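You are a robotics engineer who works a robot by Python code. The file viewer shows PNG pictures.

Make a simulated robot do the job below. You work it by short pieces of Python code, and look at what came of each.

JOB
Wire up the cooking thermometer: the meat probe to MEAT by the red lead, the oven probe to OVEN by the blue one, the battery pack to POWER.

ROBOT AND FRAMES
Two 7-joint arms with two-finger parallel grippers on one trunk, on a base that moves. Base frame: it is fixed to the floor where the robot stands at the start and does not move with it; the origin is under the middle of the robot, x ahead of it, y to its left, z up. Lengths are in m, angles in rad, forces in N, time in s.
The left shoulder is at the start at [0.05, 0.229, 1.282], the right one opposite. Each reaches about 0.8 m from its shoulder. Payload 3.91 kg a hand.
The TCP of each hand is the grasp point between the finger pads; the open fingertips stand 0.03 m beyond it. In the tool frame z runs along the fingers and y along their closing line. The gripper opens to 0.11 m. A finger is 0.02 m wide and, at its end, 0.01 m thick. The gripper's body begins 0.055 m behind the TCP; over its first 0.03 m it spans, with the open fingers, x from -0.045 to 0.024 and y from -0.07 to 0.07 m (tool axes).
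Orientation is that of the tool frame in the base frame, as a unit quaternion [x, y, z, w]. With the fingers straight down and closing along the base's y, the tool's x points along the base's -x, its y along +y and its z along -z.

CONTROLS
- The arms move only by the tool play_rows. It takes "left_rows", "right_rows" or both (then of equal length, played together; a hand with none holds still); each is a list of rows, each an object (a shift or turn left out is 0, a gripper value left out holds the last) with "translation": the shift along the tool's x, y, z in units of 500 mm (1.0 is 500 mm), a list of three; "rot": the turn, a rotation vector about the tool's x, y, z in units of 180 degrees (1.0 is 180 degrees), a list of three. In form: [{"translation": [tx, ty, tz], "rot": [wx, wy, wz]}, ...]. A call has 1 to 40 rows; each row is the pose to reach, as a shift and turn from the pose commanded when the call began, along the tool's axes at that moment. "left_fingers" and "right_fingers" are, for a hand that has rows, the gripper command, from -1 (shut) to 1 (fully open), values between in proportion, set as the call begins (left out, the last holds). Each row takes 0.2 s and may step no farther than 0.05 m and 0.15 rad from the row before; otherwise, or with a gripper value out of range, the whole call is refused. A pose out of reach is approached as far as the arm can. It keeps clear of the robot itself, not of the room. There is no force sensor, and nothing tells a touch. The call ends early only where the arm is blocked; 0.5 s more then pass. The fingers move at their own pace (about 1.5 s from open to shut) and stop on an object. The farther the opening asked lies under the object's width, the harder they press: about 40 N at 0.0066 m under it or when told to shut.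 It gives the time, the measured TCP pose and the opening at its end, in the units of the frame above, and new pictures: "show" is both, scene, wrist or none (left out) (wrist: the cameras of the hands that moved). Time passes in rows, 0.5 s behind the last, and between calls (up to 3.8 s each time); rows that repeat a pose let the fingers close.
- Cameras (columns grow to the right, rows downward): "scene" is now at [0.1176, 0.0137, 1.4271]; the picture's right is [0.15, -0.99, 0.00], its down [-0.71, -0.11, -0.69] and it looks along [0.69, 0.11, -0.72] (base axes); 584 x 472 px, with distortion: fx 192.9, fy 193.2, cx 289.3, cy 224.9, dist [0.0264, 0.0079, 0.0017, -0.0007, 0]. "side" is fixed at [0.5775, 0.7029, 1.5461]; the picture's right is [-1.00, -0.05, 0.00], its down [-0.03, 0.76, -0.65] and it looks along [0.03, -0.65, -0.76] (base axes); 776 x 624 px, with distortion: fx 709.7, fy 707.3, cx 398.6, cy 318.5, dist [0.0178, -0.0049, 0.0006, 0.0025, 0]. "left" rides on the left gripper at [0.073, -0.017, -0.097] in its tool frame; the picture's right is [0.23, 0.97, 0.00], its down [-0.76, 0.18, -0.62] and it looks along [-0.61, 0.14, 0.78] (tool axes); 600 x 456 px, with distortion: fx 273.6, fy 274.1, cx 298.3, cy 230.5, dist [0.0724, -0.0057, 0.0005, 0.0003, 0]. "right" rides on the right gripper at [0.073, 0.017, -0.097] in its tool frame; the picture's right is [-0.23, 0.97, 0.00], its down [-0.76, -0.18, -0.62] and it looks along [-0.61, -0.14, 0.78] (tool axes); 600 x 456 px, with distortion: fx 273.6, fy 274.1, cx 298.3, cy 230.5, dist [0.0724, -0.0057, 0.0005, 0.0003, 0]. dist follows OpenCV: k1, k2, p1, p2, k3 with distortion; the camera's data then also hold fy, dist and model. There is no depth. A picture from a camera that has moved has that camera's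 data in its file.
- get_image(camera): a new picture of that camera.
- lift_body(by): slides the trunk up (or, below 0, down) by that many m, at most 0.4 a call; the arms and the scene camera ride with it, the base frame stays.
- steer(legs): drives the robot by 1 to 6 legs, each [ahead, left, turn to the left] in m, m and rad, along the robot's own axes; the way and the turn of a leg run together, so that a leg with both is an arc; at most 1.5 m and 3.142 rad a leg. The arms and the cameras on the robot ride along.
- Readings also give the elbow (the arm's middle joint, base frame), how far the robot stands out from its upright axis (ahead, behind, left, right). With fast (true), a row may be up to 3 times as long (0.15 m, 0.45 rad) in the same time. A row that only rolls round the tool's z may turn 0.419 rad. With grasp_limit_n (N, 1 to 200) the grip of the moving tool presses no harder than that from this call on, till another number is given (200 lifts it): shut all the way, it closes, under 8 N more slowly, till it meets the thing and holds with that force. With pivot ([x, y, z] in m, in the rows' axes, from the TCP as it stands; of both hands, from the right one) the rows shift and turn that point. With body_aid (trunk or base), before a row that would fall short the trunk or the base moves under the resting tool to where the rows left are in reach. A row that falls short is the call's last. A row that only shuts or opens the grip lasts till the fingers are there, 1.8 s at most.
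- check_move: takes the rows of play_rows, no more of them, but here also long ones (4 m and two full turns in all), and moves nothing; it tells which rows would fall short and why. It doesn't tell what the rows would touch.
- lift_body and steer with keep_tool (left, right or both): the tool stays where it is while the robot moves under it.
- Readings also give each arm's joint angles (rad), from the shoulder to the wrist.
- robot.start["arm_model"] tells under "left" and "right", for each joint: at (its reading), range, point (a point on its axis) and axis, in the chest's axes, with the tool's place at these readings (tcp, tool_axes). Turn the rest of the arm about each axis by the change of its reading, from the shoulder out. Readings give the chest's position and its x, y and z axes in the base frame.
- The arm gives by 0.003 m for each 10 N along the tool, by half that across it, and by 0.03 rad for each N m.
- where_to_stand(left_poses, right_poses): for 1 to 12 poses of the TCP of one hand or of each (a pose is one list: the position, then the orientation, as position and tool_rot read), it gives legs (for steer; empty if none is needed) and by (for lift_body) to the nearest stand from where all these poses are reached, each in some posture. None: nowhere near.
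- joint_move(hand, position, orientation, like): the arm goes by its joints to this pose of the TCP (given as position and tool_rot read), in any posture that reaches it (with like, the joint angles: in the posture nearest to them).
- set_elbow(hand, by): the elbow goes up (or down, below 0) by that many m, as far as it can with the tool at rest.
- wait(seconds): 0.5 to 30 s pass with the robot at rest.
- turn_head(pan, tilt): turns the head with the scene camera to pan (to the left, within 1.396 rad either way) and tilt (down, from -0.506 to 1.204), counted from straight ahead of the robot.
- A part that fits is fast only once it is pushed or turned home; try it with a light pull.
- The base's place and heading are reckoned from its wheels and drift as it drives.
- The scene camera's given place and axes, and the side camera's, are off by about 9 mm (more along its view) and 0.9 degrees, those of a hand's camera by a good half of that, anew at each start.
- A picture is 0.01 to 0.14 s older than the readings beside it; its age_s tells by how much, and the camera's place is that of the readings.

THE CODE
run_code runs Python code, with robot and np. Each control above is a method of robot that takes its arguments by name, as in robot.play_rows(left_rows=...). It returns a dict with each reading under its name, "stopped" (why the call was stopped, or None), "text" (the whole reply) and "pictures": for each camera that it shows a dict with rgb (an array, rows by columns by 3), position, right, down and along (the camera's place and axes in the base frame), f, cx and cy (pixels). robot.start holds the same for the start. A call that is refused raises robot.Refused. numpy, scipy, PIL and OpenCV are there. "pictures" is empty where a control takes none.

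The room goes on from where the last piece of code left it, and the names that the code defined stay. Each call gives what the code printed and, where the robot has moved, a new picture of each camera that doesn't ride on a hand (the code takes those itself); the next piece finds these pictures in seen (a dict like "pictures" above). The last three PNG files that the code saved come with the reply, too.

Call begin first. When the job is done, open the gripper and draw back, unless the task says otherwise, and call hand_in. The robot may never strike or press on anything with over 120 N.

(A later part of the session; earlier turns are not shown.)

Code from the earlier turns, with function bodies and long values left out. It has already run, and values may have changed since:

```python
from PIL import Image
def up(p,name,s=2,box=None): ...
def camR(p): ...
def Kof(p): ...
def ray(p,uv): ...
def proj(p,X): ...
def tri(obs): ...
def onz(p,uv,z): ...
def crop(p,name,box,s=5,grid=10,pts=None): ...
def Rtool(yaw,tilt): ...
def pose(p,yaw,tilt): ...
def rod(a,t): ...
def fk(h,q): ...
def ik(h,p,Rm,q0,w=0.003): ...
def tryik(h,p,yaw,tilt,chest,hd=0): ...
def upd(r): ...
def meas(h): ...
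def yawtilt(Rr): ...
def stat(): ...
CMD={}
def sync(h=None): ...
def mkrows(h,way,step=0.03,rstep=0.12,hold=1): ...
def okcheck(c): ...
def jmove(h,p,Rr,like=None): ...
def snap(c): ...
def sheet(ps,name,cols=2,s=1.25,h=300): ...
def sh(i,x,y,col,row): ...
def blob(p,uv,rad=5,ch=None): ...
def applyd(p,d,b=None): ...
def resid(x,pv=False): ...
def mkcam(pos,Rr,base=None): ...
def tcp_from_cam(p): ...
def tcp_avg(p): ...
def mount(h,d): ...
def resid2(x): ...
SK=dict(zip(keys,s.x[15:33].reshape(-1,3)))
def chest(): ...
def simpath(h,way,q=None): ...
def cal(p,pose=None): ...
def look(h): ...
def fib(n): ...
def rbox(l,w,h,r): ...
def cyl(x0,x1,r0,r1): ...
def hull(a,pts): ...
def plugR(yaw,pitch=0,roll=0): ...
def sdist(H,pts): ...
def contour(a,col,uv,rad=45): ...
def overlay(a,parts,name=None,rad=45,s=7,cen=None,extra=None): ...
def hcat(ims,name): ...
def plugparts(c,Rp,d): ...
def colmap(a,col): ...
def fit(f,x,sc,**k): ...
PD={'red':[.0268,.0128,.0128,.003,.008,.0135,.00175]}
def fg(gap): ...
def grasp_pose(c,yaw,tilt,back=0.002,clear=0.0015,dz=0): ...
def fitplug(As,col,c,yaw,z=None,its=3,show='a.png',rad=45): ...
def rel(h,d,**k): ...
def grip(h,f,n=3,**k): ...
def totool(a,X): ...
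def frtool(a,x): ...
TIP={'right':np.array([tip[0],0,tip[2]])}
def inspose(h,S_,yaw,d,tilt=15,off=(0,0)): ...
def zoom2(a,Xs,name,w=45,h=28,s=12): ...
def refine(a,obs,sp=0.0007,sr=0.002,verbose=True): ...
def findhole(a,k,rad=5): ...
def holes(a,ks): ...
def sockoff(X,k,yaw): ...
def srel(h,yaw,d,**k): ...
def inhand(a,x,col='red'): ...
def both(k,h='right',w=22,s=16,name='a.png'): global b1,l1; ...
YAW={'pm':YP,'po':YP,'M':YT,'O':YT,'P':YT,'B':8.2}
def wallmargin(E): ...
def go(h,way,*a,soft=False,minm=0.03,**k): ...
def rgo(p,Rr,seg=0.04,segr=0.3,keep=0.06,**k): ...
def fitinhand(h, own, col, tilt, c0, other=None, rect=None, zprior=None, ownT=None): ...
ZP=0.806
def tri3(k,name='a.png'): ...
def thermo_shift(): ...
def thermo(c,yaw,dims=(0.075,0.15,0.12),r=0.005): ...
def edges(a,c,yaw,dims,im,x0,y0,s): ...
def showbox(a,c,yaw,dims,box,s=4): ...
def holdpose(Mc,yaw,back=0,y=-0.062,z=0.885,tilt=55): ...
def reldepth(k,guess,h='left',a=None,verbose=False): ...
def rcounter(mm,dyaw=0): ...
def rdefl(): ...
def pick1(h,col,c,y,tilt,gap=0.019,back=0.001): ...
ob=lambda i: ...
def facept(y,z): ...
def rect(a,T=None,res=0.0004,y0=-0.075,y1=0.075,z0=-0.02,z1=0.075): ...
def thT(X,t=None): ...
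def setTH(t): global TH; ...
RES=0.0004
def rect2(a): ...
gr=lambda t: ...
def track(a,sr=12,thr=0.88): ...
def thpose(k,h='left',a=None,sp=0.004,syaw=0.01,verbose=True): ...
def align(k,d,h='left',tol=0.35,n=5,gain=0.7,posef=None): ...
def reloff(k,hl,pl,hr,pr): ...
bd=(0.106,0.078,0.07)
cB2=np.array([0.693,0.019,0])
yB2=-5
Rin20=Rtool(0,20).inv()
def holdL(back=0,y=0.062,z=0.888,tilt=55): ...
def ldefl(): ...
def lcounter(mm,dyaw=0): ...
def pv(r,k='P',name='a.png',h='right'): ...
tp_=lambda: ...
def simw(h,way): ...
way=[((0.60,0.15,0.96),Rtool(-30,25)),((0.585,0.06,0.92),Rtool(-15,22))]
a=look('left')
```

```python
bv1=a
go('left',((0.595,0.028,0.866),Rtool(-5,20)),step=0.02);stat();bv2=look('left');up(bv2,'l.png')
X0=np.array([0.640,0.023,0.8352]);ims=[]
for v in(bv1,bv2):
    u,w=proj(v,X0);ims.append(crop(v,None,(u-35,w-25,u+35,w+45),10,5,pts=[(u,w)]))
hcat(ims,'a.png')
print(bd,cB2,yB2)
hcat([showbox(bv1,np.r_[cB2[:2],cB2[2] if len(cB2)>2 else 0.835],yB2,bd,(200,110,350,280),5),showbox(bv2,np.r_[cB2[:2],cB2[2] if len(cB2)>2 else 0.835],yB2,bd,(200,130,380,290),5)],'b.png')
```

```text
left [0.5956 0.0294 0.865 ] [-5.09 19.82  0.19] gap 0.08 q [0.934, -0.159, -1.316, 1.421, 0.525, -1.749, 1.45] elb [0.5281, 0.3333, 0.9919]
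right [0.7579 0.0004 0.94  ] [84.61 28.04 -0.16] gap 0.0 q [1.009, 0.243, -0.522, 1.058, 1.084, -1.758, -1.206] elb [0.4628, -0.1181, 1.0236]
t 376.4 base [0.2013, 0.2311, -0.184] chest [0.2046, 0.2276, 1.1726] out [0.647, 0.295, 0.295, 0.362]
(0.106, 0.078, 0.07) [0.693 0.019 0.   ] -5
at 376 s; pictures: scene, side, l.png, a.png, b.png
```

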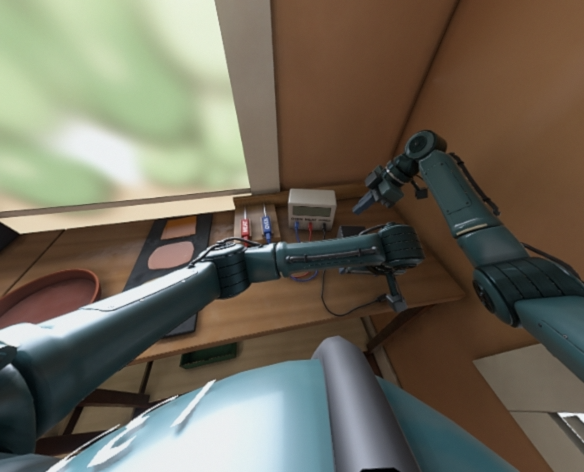

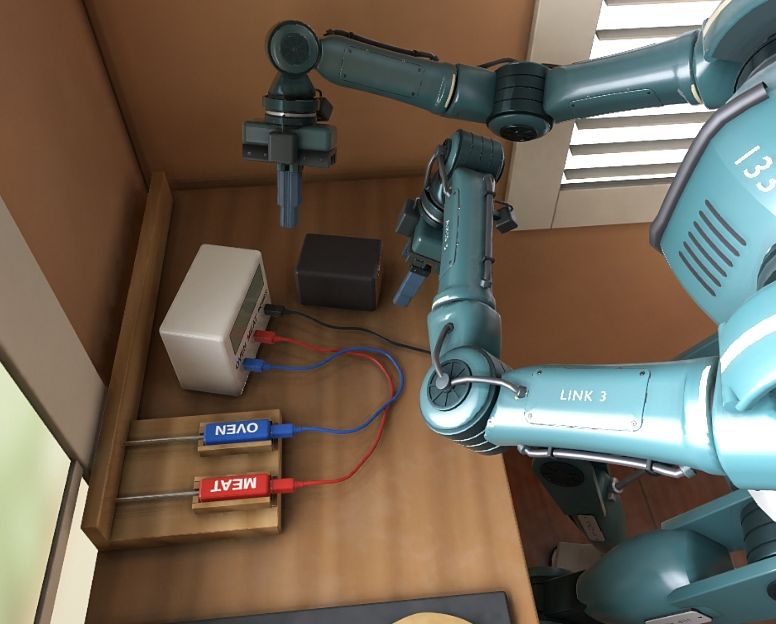

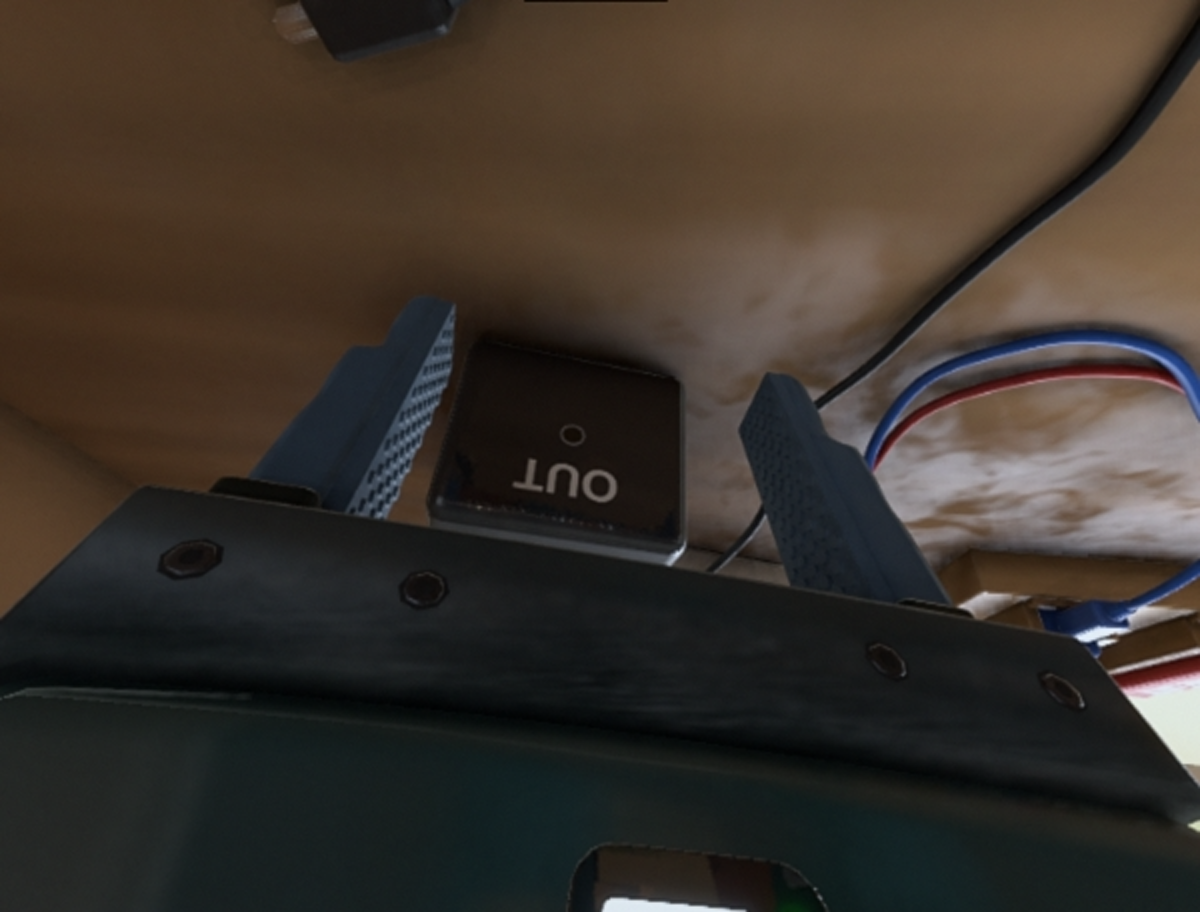

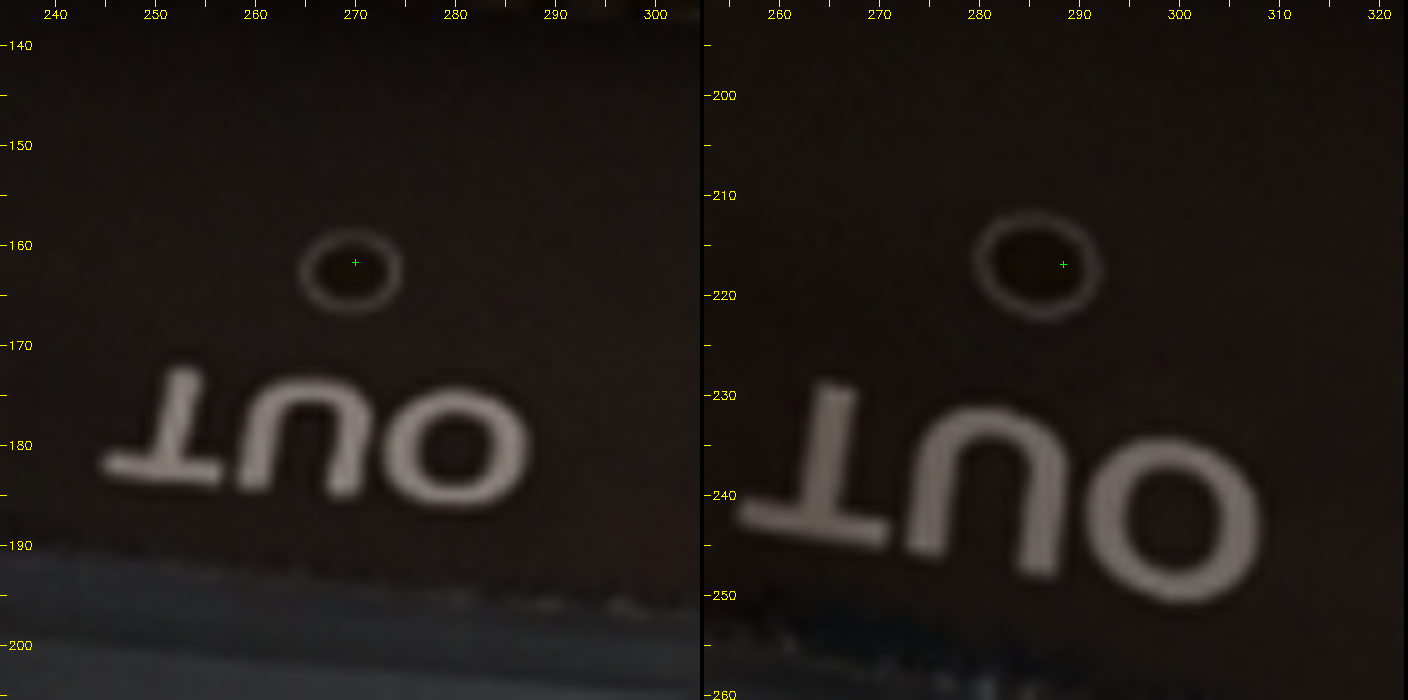

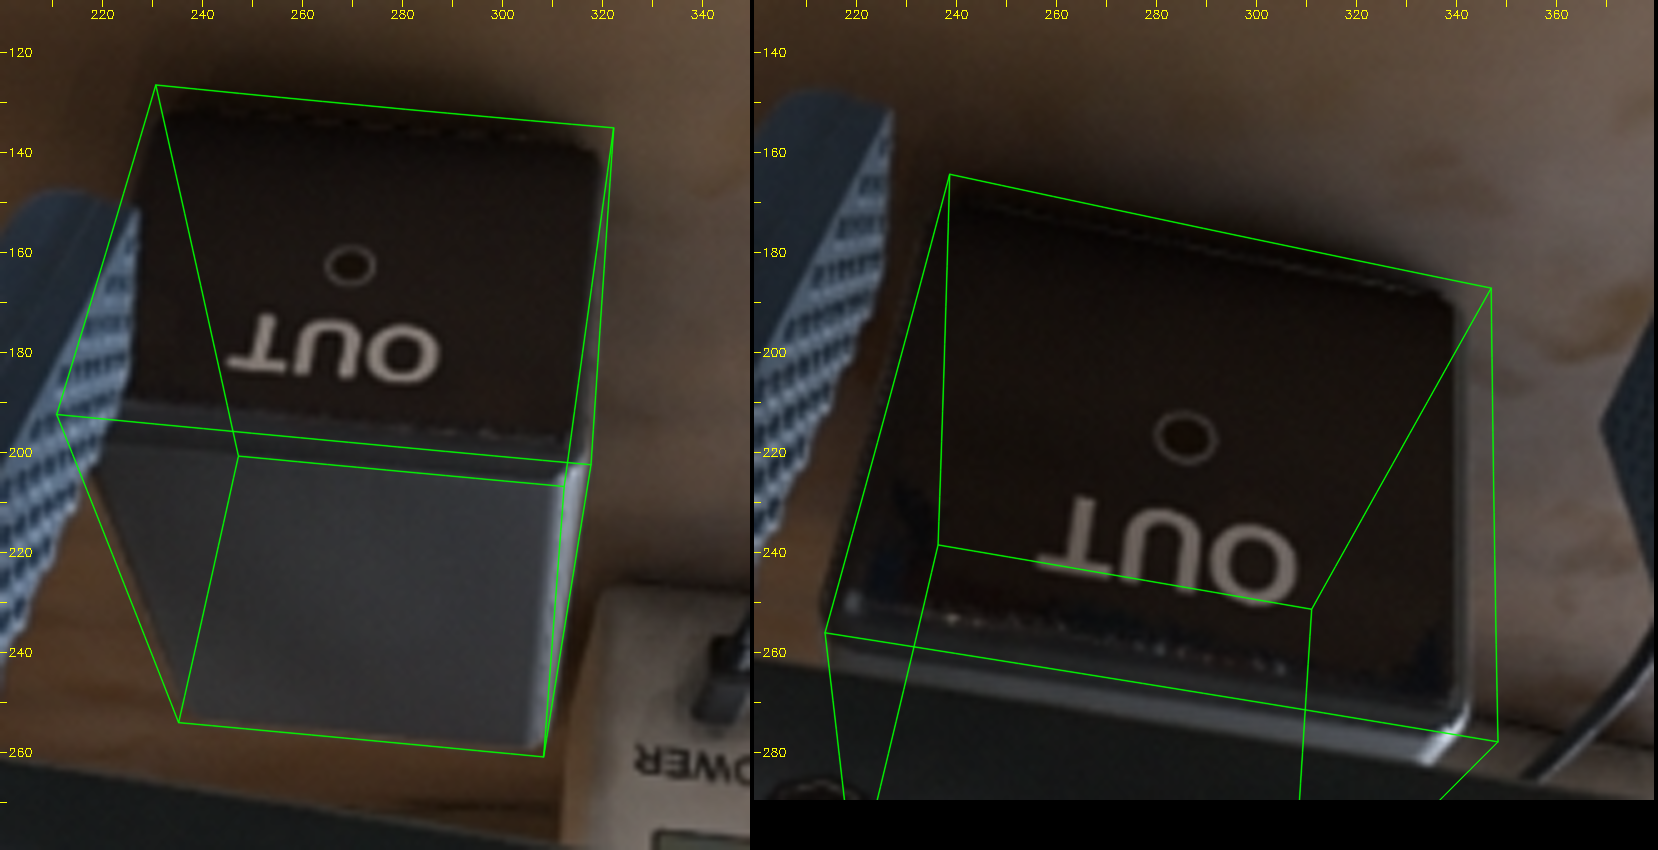

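```python
print(onz(bv1,(269.6,162.6),0.8352),onz(bv2,(285.8,217.1),0.8352),tri([(bv1,(269.6,162.6)),(bv2,(285.8,217.1))]))
def ang(a,p,q,z):
    A,B=onz(a,p,z),onz(a,q,z);return np.round(A,4),np.round(B,4),round(np.degrees(np.arctan2(B[1]-A[1],B[0]-A[0])),2)
print('front bottom',ang(bv2,(250,171.3),(332,187.8),0.804))
print('front top',ang(bv2,(238.5,253.3),(304.5,263.0),0.865))
print('front top1',ang(bv1,(235,190.5),(305,196.3),0.865))
print('rear top1',ang(bv1,(240,253.3),(303,259.0),0.869))
print('right top1',ang(bv1,(220,207),(236,250),0.868))
print('left top1',ang(bv1,(311.2,208),(305,255),0.869))
print(RES)
```

```text
[0.641  0.0225 0.8352] [0.6406 0.0213 0.8352] (array([0.6438, 0.0215, 0.8328]), [array([-0.2,  0.3]), array([ 0.3, -0.3])])
front bottom (array([ 0.6375, -0.0068,  0.804 ]), array([0.6421, 0.0512, 0.804 ]), np.float64(85.56))
front top (array([ 0.6399, -0.0029,  0.865 ]), array([0.6417, 0.0357, 0.865 ]), np.float64(87.32))
front top1 (array([0.6398, 0.0008, 0.865 ]), array([0.6435, 0.0528, 0.865 ]), np.float64(86.02))
rear top1 (array([ 0.7421, -0.0194,  0.869 ]), array([0.7474, 0.0477, 0.869 ]), np.float64(85.49))
right top1 (array([ 0.658 , -0.0155,  0.868 ]), array([ 0.7366, -0.0226,  0.868 ]), np.float64(-5.14))
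left top1 (array([0.6524, 0.0576, 0.869 ]), array([0.7371, 0.0501, 0.869 ]), np.float64(-5.03))
0.0004
at 376 s; pictures: none, as the robot has not moved
```

```python
SK['B']=np.array([0.6406,0.0213,0.8352]);YAW['B']=-4.7
SB0=SK['B'].copy()
print(onz(bv2,(141,11),ZP),onz(bv1,(137,10),ZP))
way=[((0.56,0.02,0.90),Rtool(-25,20)),((0.54,-0.005,0.89),Rtool(-68,20))]
simw('left',way+[grasp_pose((0.546,-0.03),-68,20)])
grip('left',fg(0.05),1)
go('left',way);stat();g1=look('left');up(g1,'l.png')
```

```text
[ 0.5549 -0.0461  0.806 ] [ 0.5555 -0.0449  0.806 ]
E [0.536 0.337 1.007] minm 0.521 W [0.501 0.047 1.079] wm 0.241 err 0.0000 [ 0.98 -0.13 -1.33  1.59  0.62 -1.75  1.23]
E [0.549 0.35  1.02 ] minm 0.521 W [0.516 0.055 1.069] wm 0.247 err 0.0000 [ 1.04 -0.08 -1.39  1.58  0.85 -1.47  0.55]
E [0.533 0.341 1.   ] minm 0.521 W [0.517 0.041 1.011] wm 0.233 err 0.0000 [ 0.96 -0.12 -1.46  1.43  0.78 -1.34  0.51]
left [ 0.5404 -0.0045  0.89  ] [-68.02  20.13   0.24] gap 0.0501 q [1.035, -0.084, -1.389, 1.581, 0.841, -1.478, 0.543] elb [0.5504, 0.3498, 1.0184]
right [0.7579 0.0005 0.94  ] [84.71 27.94 -0.1 ] gap 0.0 q [1.011, 0.243, -0.522, 1.059, 1.084, -1.759, -1.206] elb [0.4628, -0.1181, 1.0236]
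t 379.7 base [0.2013, 0.2311, -0.184] chest [0.2053, 0.228, 1.1717] out [0.647, 0.295, 0.295, 0.362]
at 380 s; pictures: scene, side, l.png
```

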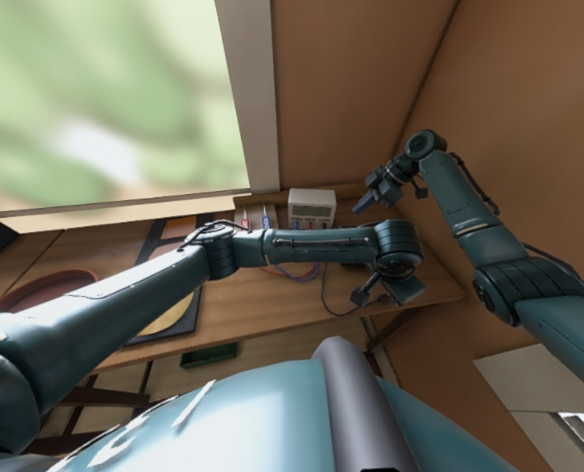

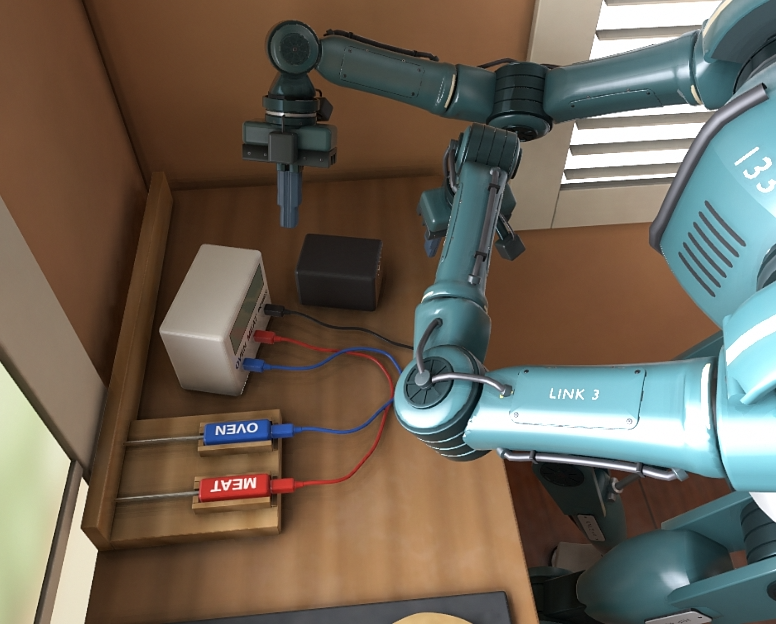

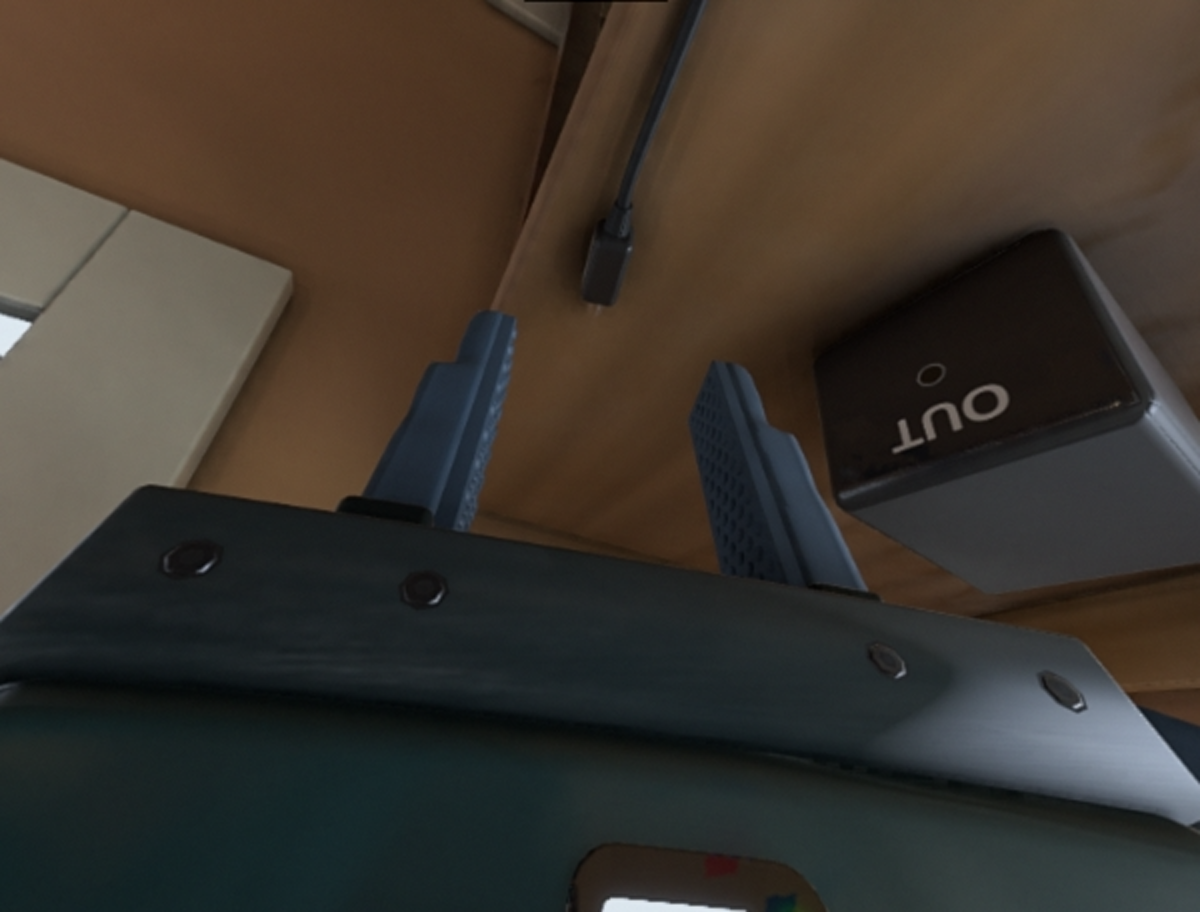

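```python
A=onz(g1,(311.5,103),ZP);B=onz(g1,(298.5,154),ZP);print(A,B,np.linalg.norm(B-A))
yk=np.degrees(np.arctan2(B[1]-A[1],B[0]-A[0]));ck=A+plugR(yk).apply([0.022,0,0]);print(yk,ck)
def bright(a,g=0.6):
    b=dict(a);b['rgb']=(255*(a['rgb']/255.)**g).astype(np.uint8);return b
im1=overlay(bright(g1),plugparts(ck,plugR(yk),PD['black']),None,rad=36,s=11)
u,v=proj(g1,ck);im2=crop(bright(g1),None,(int(u)-36,int(v)-36,int(u)+36,int(v)+36),11,5)
hcat([im1,im2],'a.png')
overlay(bright(bv2),plugparts(ck,plugR(yk),PD['black']),'b.png',rad=60,s=7,cen=(185,60))
```

```text
[ 0.5398 -0.0063  0.806 ] [ 0.5556 -0.044   0.806 ] 0.040820009021288454
-67.15600003391451 [ 0.5483 -0.0266  0.806 ]
at 380 s; pictures: a.png, b.png
```

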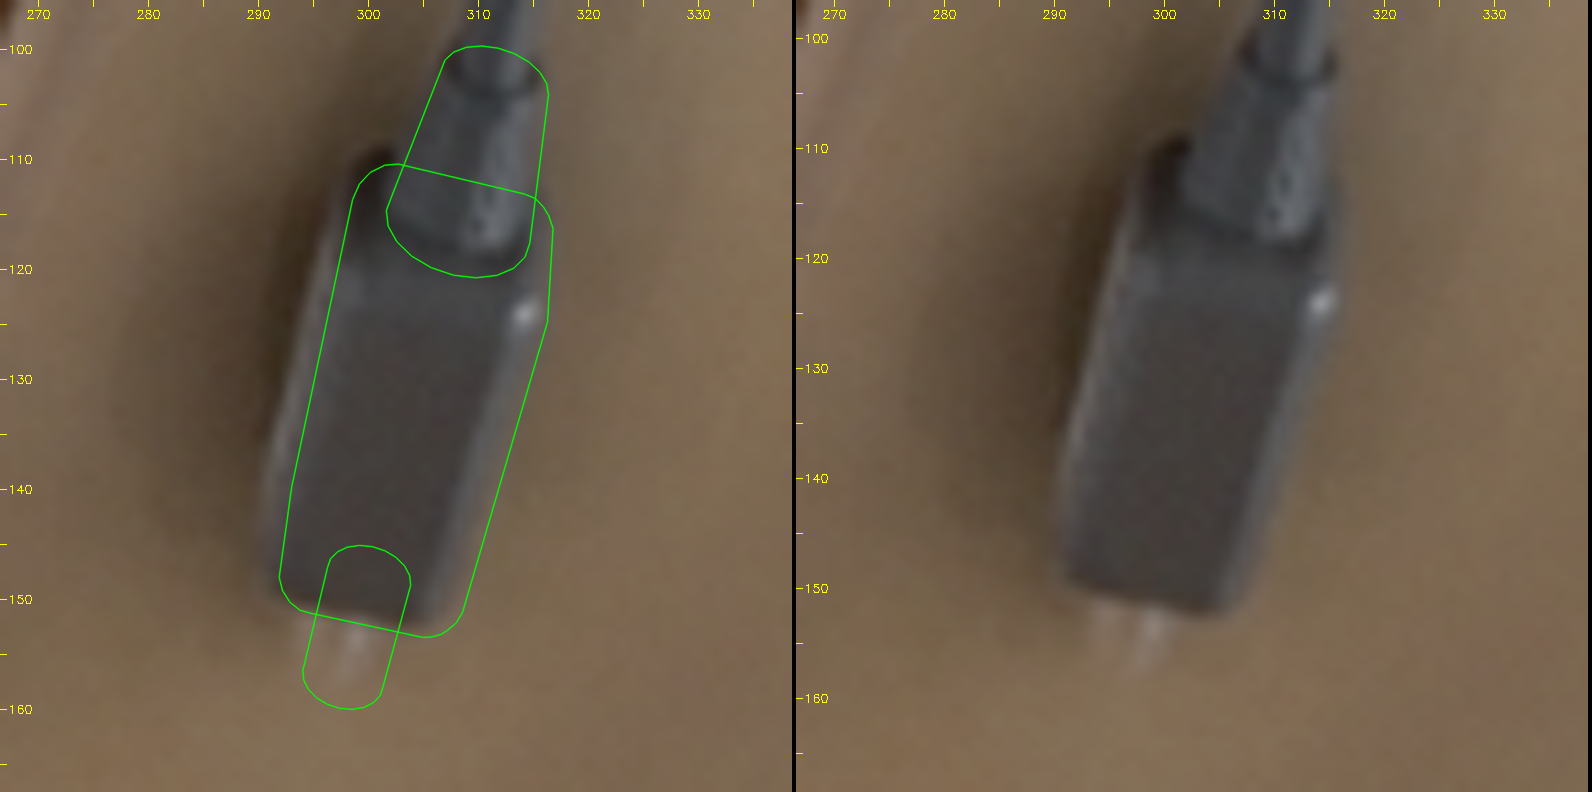

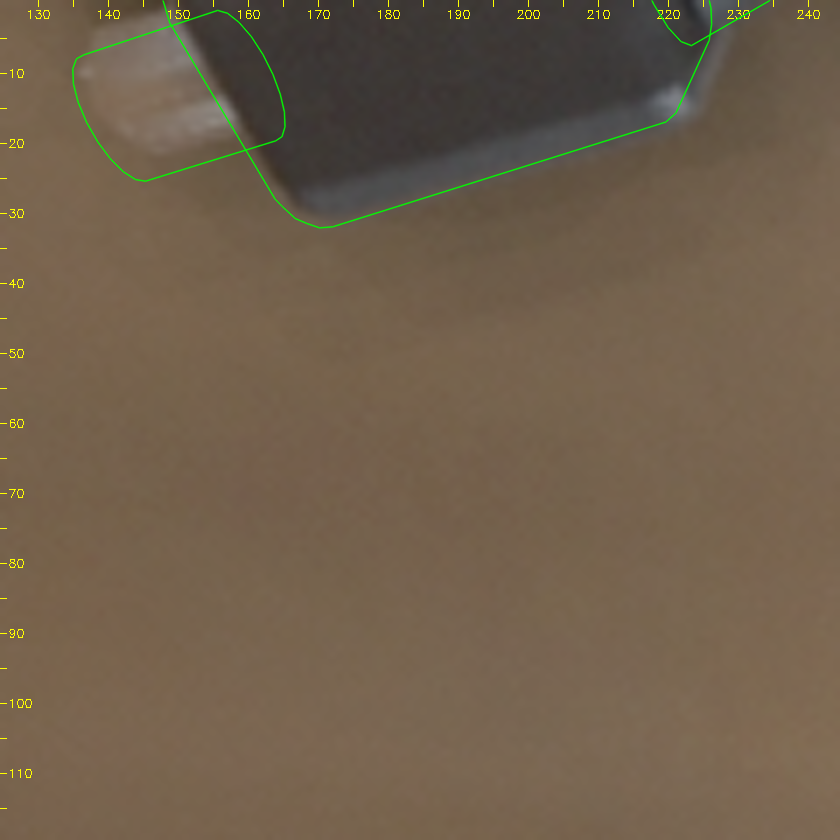

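```python
yk=-67.8;ck=ck+plugR(yk).apply([-0.0007,-0.0007,0])
grip('left',fg(0.024),1)
go('left',grasp_pose(ck,yk,20,back=0.003,dz=0.012),step=0.015,hold=2)
g2=look('left');print(g2['T'][0]-CMD['left'][0])
def ov(a,c,Rp,name='a.png',rad=45,s=9):
    im1=overlay(bright(a),plugparts(c,Rp,PD['black']),None,rad=rad,s=s)
    u,v=proj(a,c);im2=crop(bright(a),None,(int(u)-rad,int(v)-rad,int(u)+rad,int(v)+rad),s,5)
    hcat([im1,im2],name)
ov(g2,ck,plugR(yk))
```

```text
[-0.0013  0.0011 -0.0001]
at 382 s; pictures: scene, side, a.png
```

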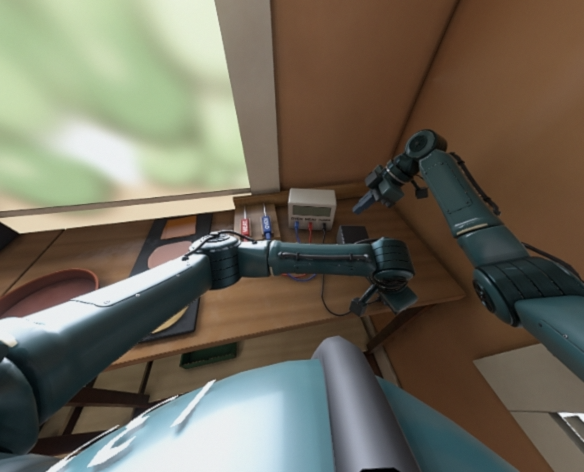

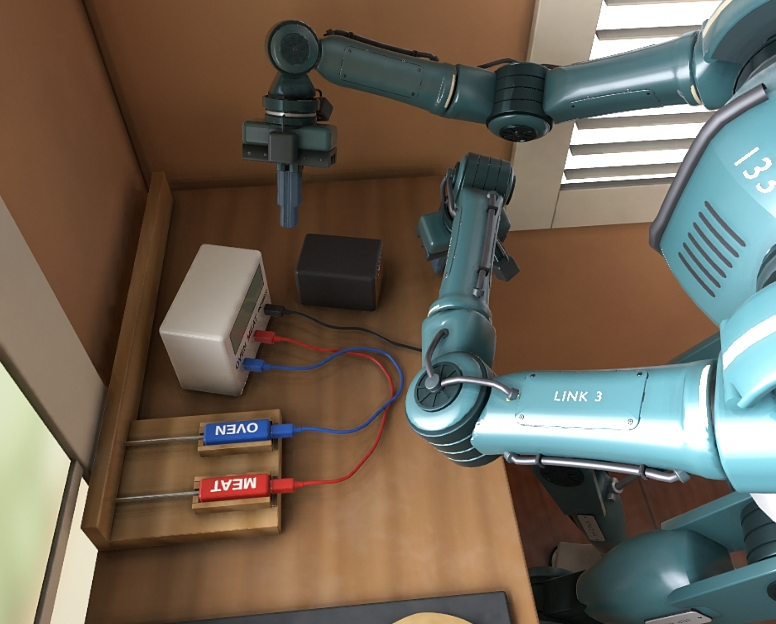

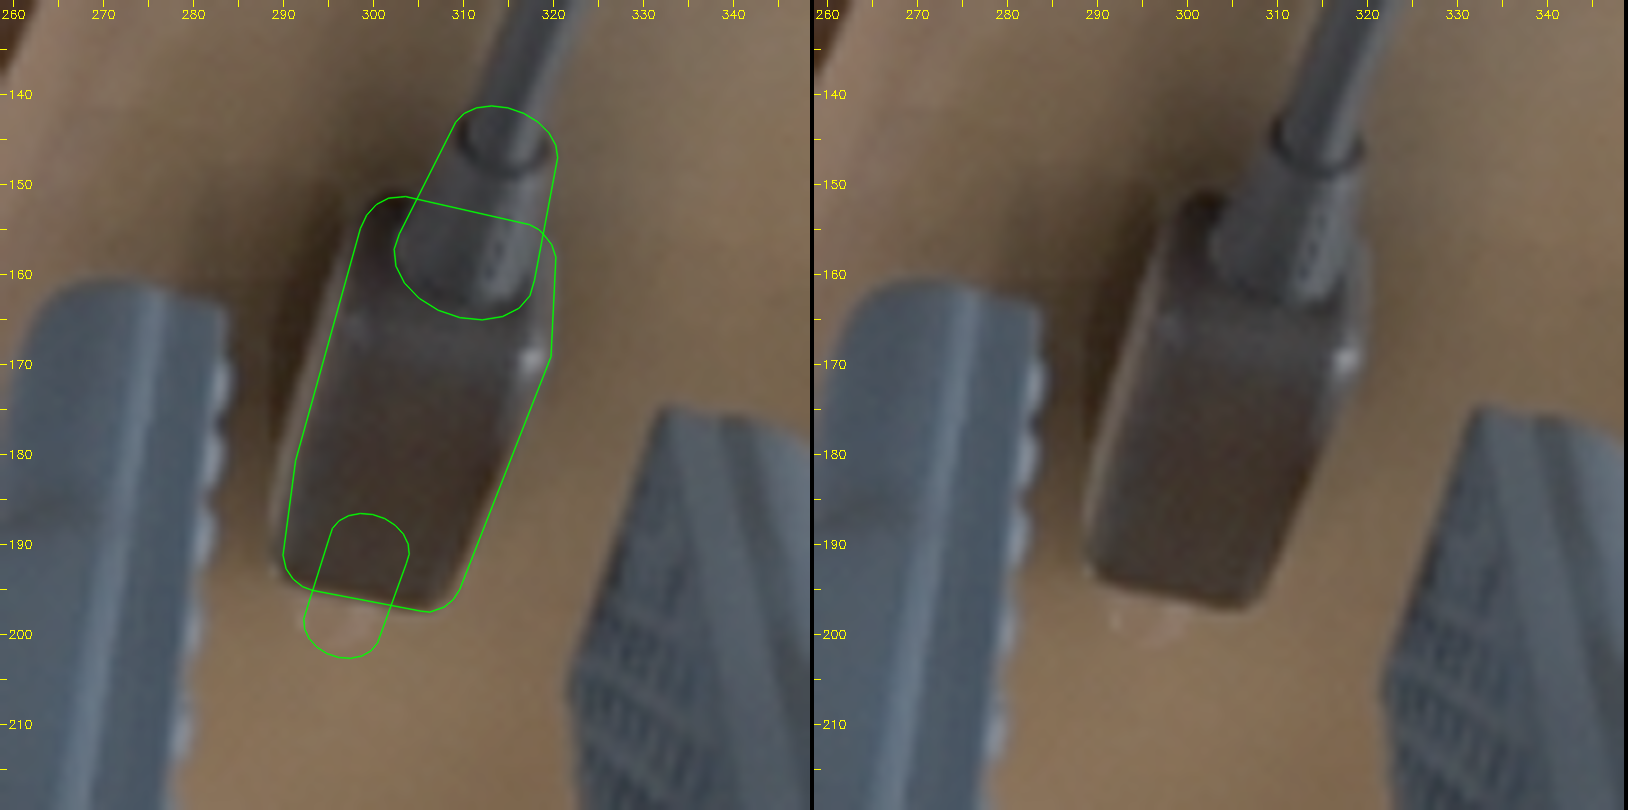

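```python
yk=-68.5;ck=ck+plugR(yk).apply([0,-0.0003,0])
go('left',grasp_pose(ck,yk,20,back=0.003),step=0.005,hold=2)
g3=look('left');print(g3['T'][0]-CMD['left'][0],g3['T'][0])
print(grip('left',-1,3))
g4=look('left');cc=totool(g4,ck);print('cc',cc)
rel('left',[0,0,0.04],step=0.01,hold=2);g5=look('left');stat()
cc0=cc.copy();cc0[1]=0
ims=[]
for g in(g3,g4):ims.append(overlay(bright(g),plugparts(ck,plugR(yk),PD['black']),None,rad=36,s=8))
ims.append(overlay(bright(g5),plugparts(frtool(g5,cc0),g5['T'][1]*Rin20,PD['black']),None,rad=36,s=8))
hcat(ims,'a.png');up(g5,'l.png')
```

```text
[ 0.0005  0.0001 -0.0015] [ 0.5428 -0.014   0.8311]
0.0114
cc [-0.0037 -0.0005  0.028 ]
left [ 0.5412 -0.0131  0.8725] [-68.73  20.06   0.04] gap 0.0114 q [1.019, -0.106, -1.415, 1.52, 0.829, -1.429, 0.52] elb [0.5461, 0.3458, 1.0128]
right [0.7579 0.0004 0.94  ] [84.71 28.1  -0.1 ] gap 0.0 q [1.011, 0.243, -0.522, 1.059, 1.084, -1.759, -1.204] elb [0.4617, -0.1188, 1.0229]
t 385.5 base [0.2013, 0.2311, -0.184] chest [0.2053, 0.2279, 1.1713] out [0.647, 0.295, 0.295, 0.362]
at 386 s; pictures: scene, side, a.png, l.png
```

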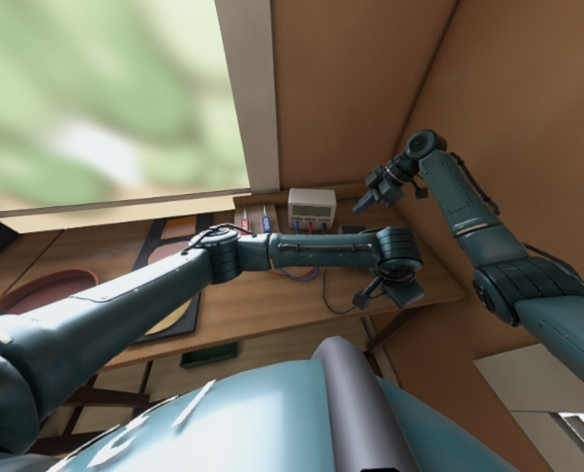

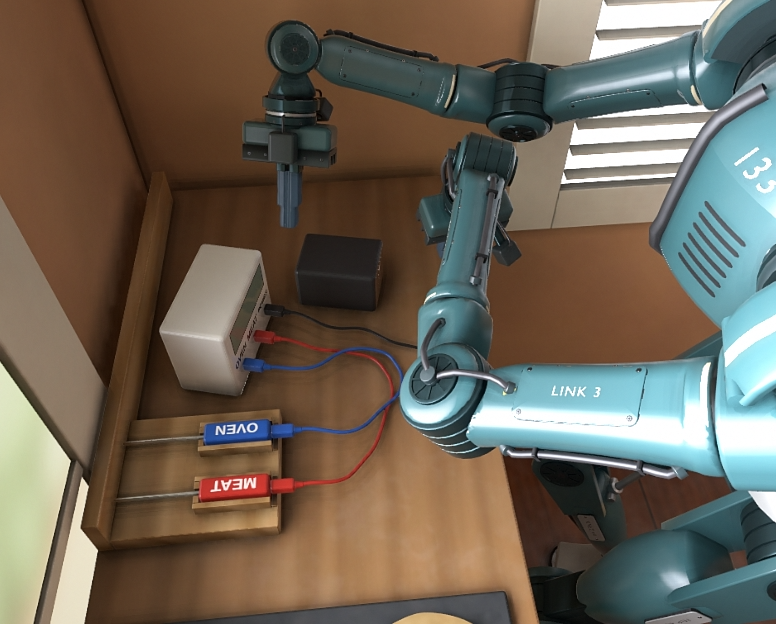

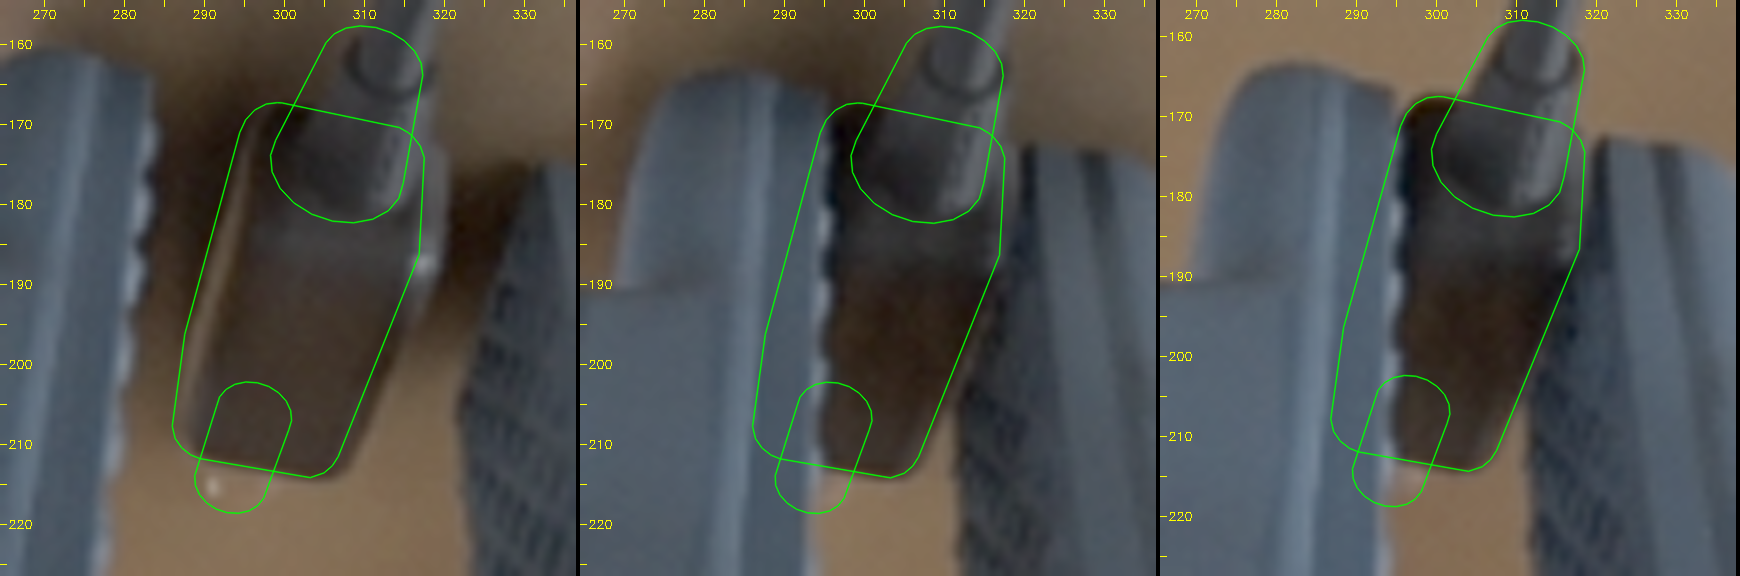

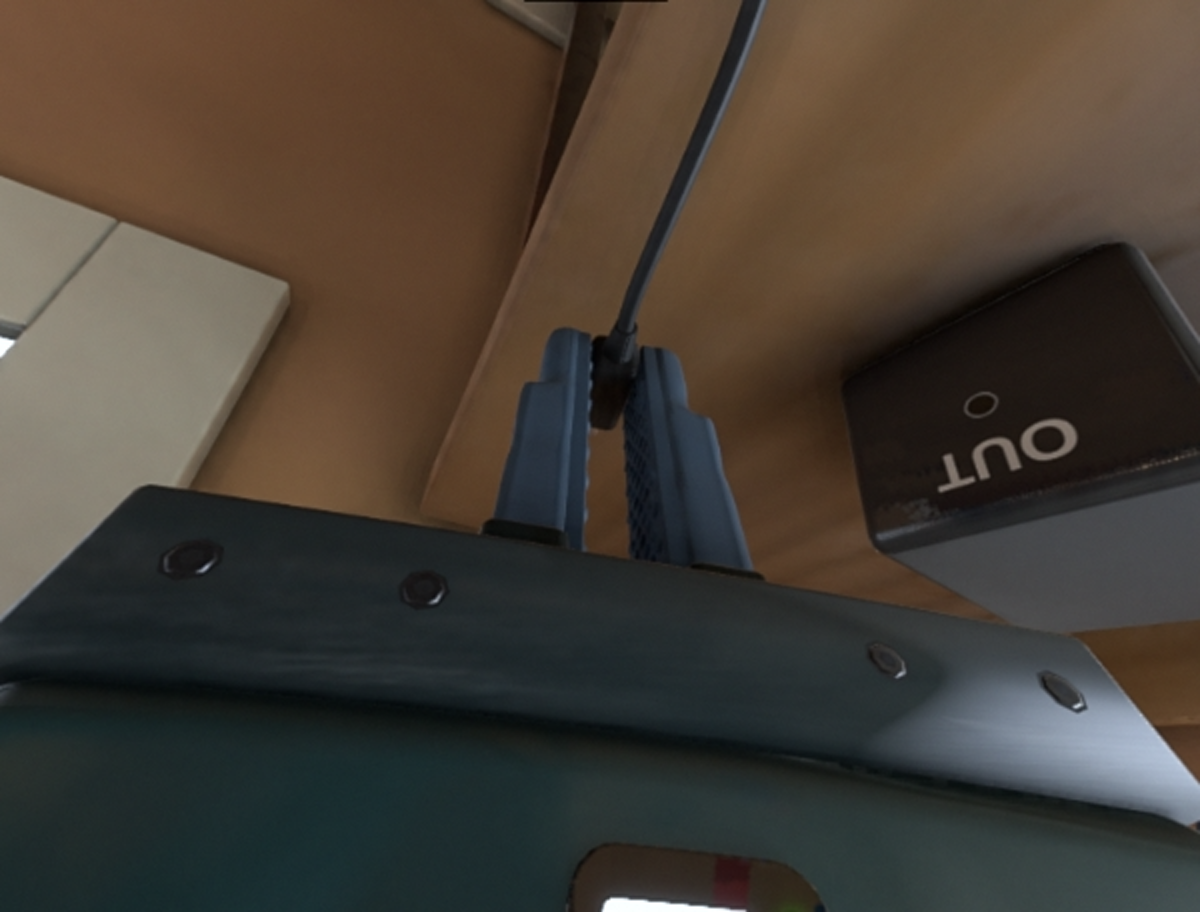

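```python
TIP['left']=cc0+Rin20.apply([0.0220,0,0]);print(TIP['left'])
pz,Rz_=inspose('left',SK['B'],YAW['B'],-0.03,tilt=20)
go('left',[((0.555,0.01,0.872),Rtool(-35,20)),(pz,Rz_)],step=0.015,rstep=0.1,hold=2)
stat();a=look('left');up(a,'l.png');print(sockoff(frtool(a,TIP['left']),'B',YAW['B']))
simw('right',[((0.769,0.001,0.90),Rtool(100,28)),((0.769,0.001,0.843),Rtool(100,28))])
```

```text
[-0.0243  0.      0.0356]
left [0.5758 0.0262 0.8608] [-4.9  20.06 -0.06] gap 0.0116 q [0.901, -0.173, -1.34, 1.45, 0.499, -1.765, 1.494] elb [0.5179, 0.3284, 0.9901]
right [0.7578 0.0005 0.9401] [84.71 28.1  -0.1 ] gap 0.0 q [1.009, 0.243, -0.522, 1.058, 1.084, -1.758, -1.206] elb [0.4624, -0.1179, 1.0233]
t 388.4 base [0.2013, 0.2311, -0.184] chest [0.2058, 0.2275, 1.1727] out [0.647, 0.295, 0.295, 0.362]
[-30.1555  -1.2294  -0.6441]
E [ 0.484 -0.094  1.05 ] minm 0.082 W [ 0.785 -0.087  1.068] wm 0.067 err 0.0000 [ 1.11  0.15 -0.6   0.7   1.09 -1.72 -1.62]
E [ 0.486 -0.08   1.043] minm 0.082 W [ 0.785 -0.087  1.011] wm 0.067 err 0.0000 [ 1.09  0.11 -0.62  0.52  1.07 -1.6  -1.74]
at 388 s; pictures: scene, side, l.png
```

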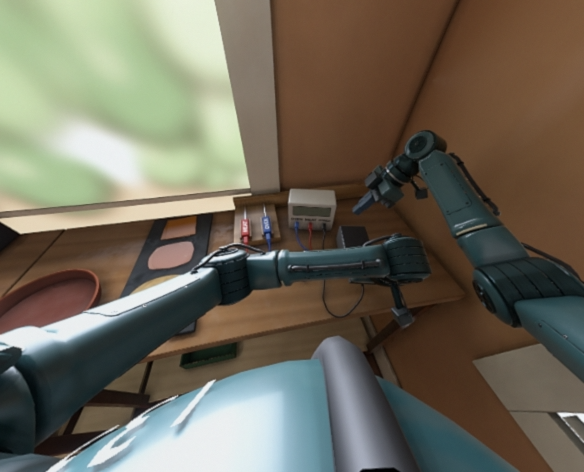

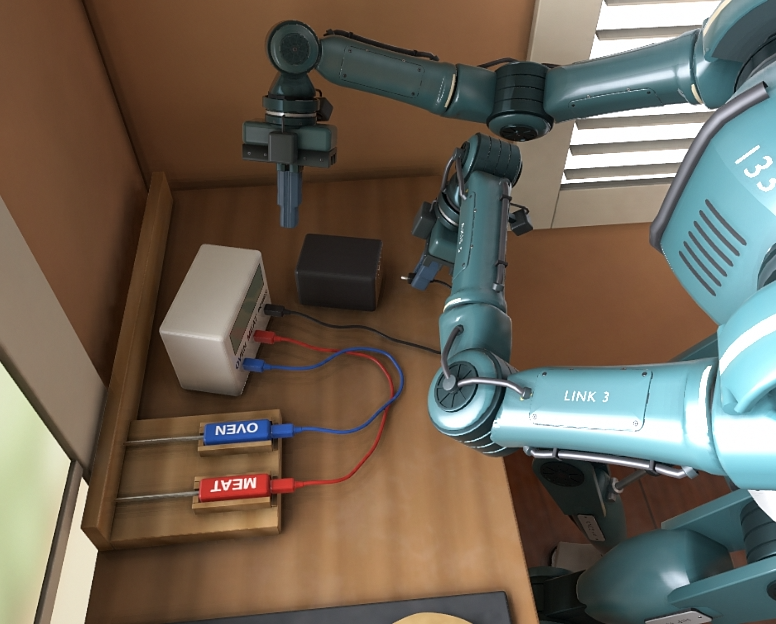

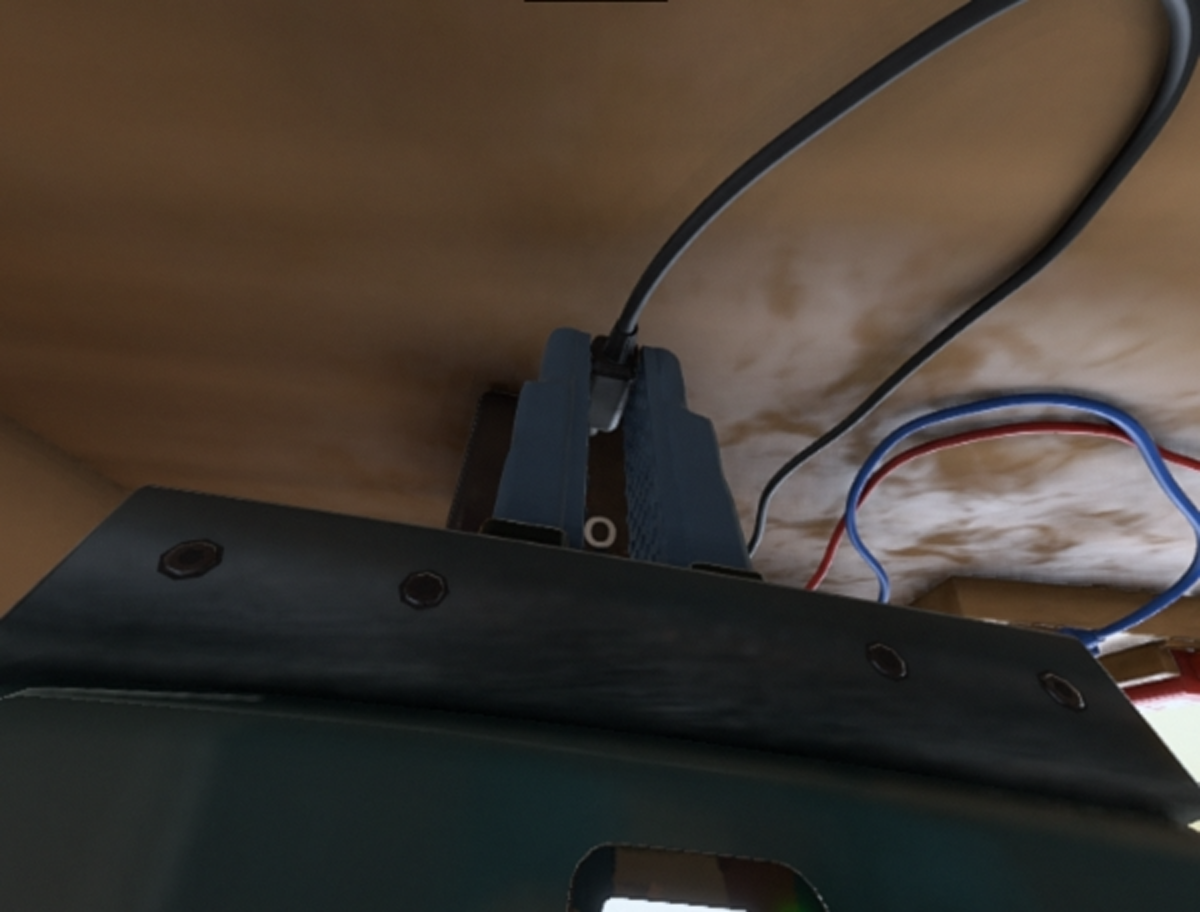

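```python
Rbk=Rtool(99,30)
rgo((0.770,0.001,0.905),Rbk,seg=0.05,keep=0.04,step=0.02);stat()
b=look('right');up(b,'r.png')
cBn=np.r_[(SK['B']+plugR(YAW['B']).apply([0.053,0,0]))[:2],0]
Image.fromarray(showbox(bright(b),cBn,YAW['B'],bd,(300,20,600,300),3)).save('b.png')
```

```text
elbow [0.4845, -0.0933, 1.0533] 0.102
left [0.5757 0.0259 0.8609] [-5.01 20.06 -0.04] gap 0.0116 q [0.901, -0.173, -1.34, 1.45, 0.499, -1.763, 1.492] elb [0.5179, 0.3284, 0.9901]
right [0.7695 0.0004 0.9065] [98.99 30.18  0.01] gap 0.0 q [1.115, 0.152, -0.576, 0.681, 1.112, -1.728, -1.614] elb [0.4845, -0.0933, 1.0533]
t 389.5 base [0.2012, 0.2311, -0.184] chest [0.2057, 0.2274, 1.1727] out [0.675, 0.295, 0.295, 0.332]
at 390 s; pictures: scene, side, r.png, b.png
```

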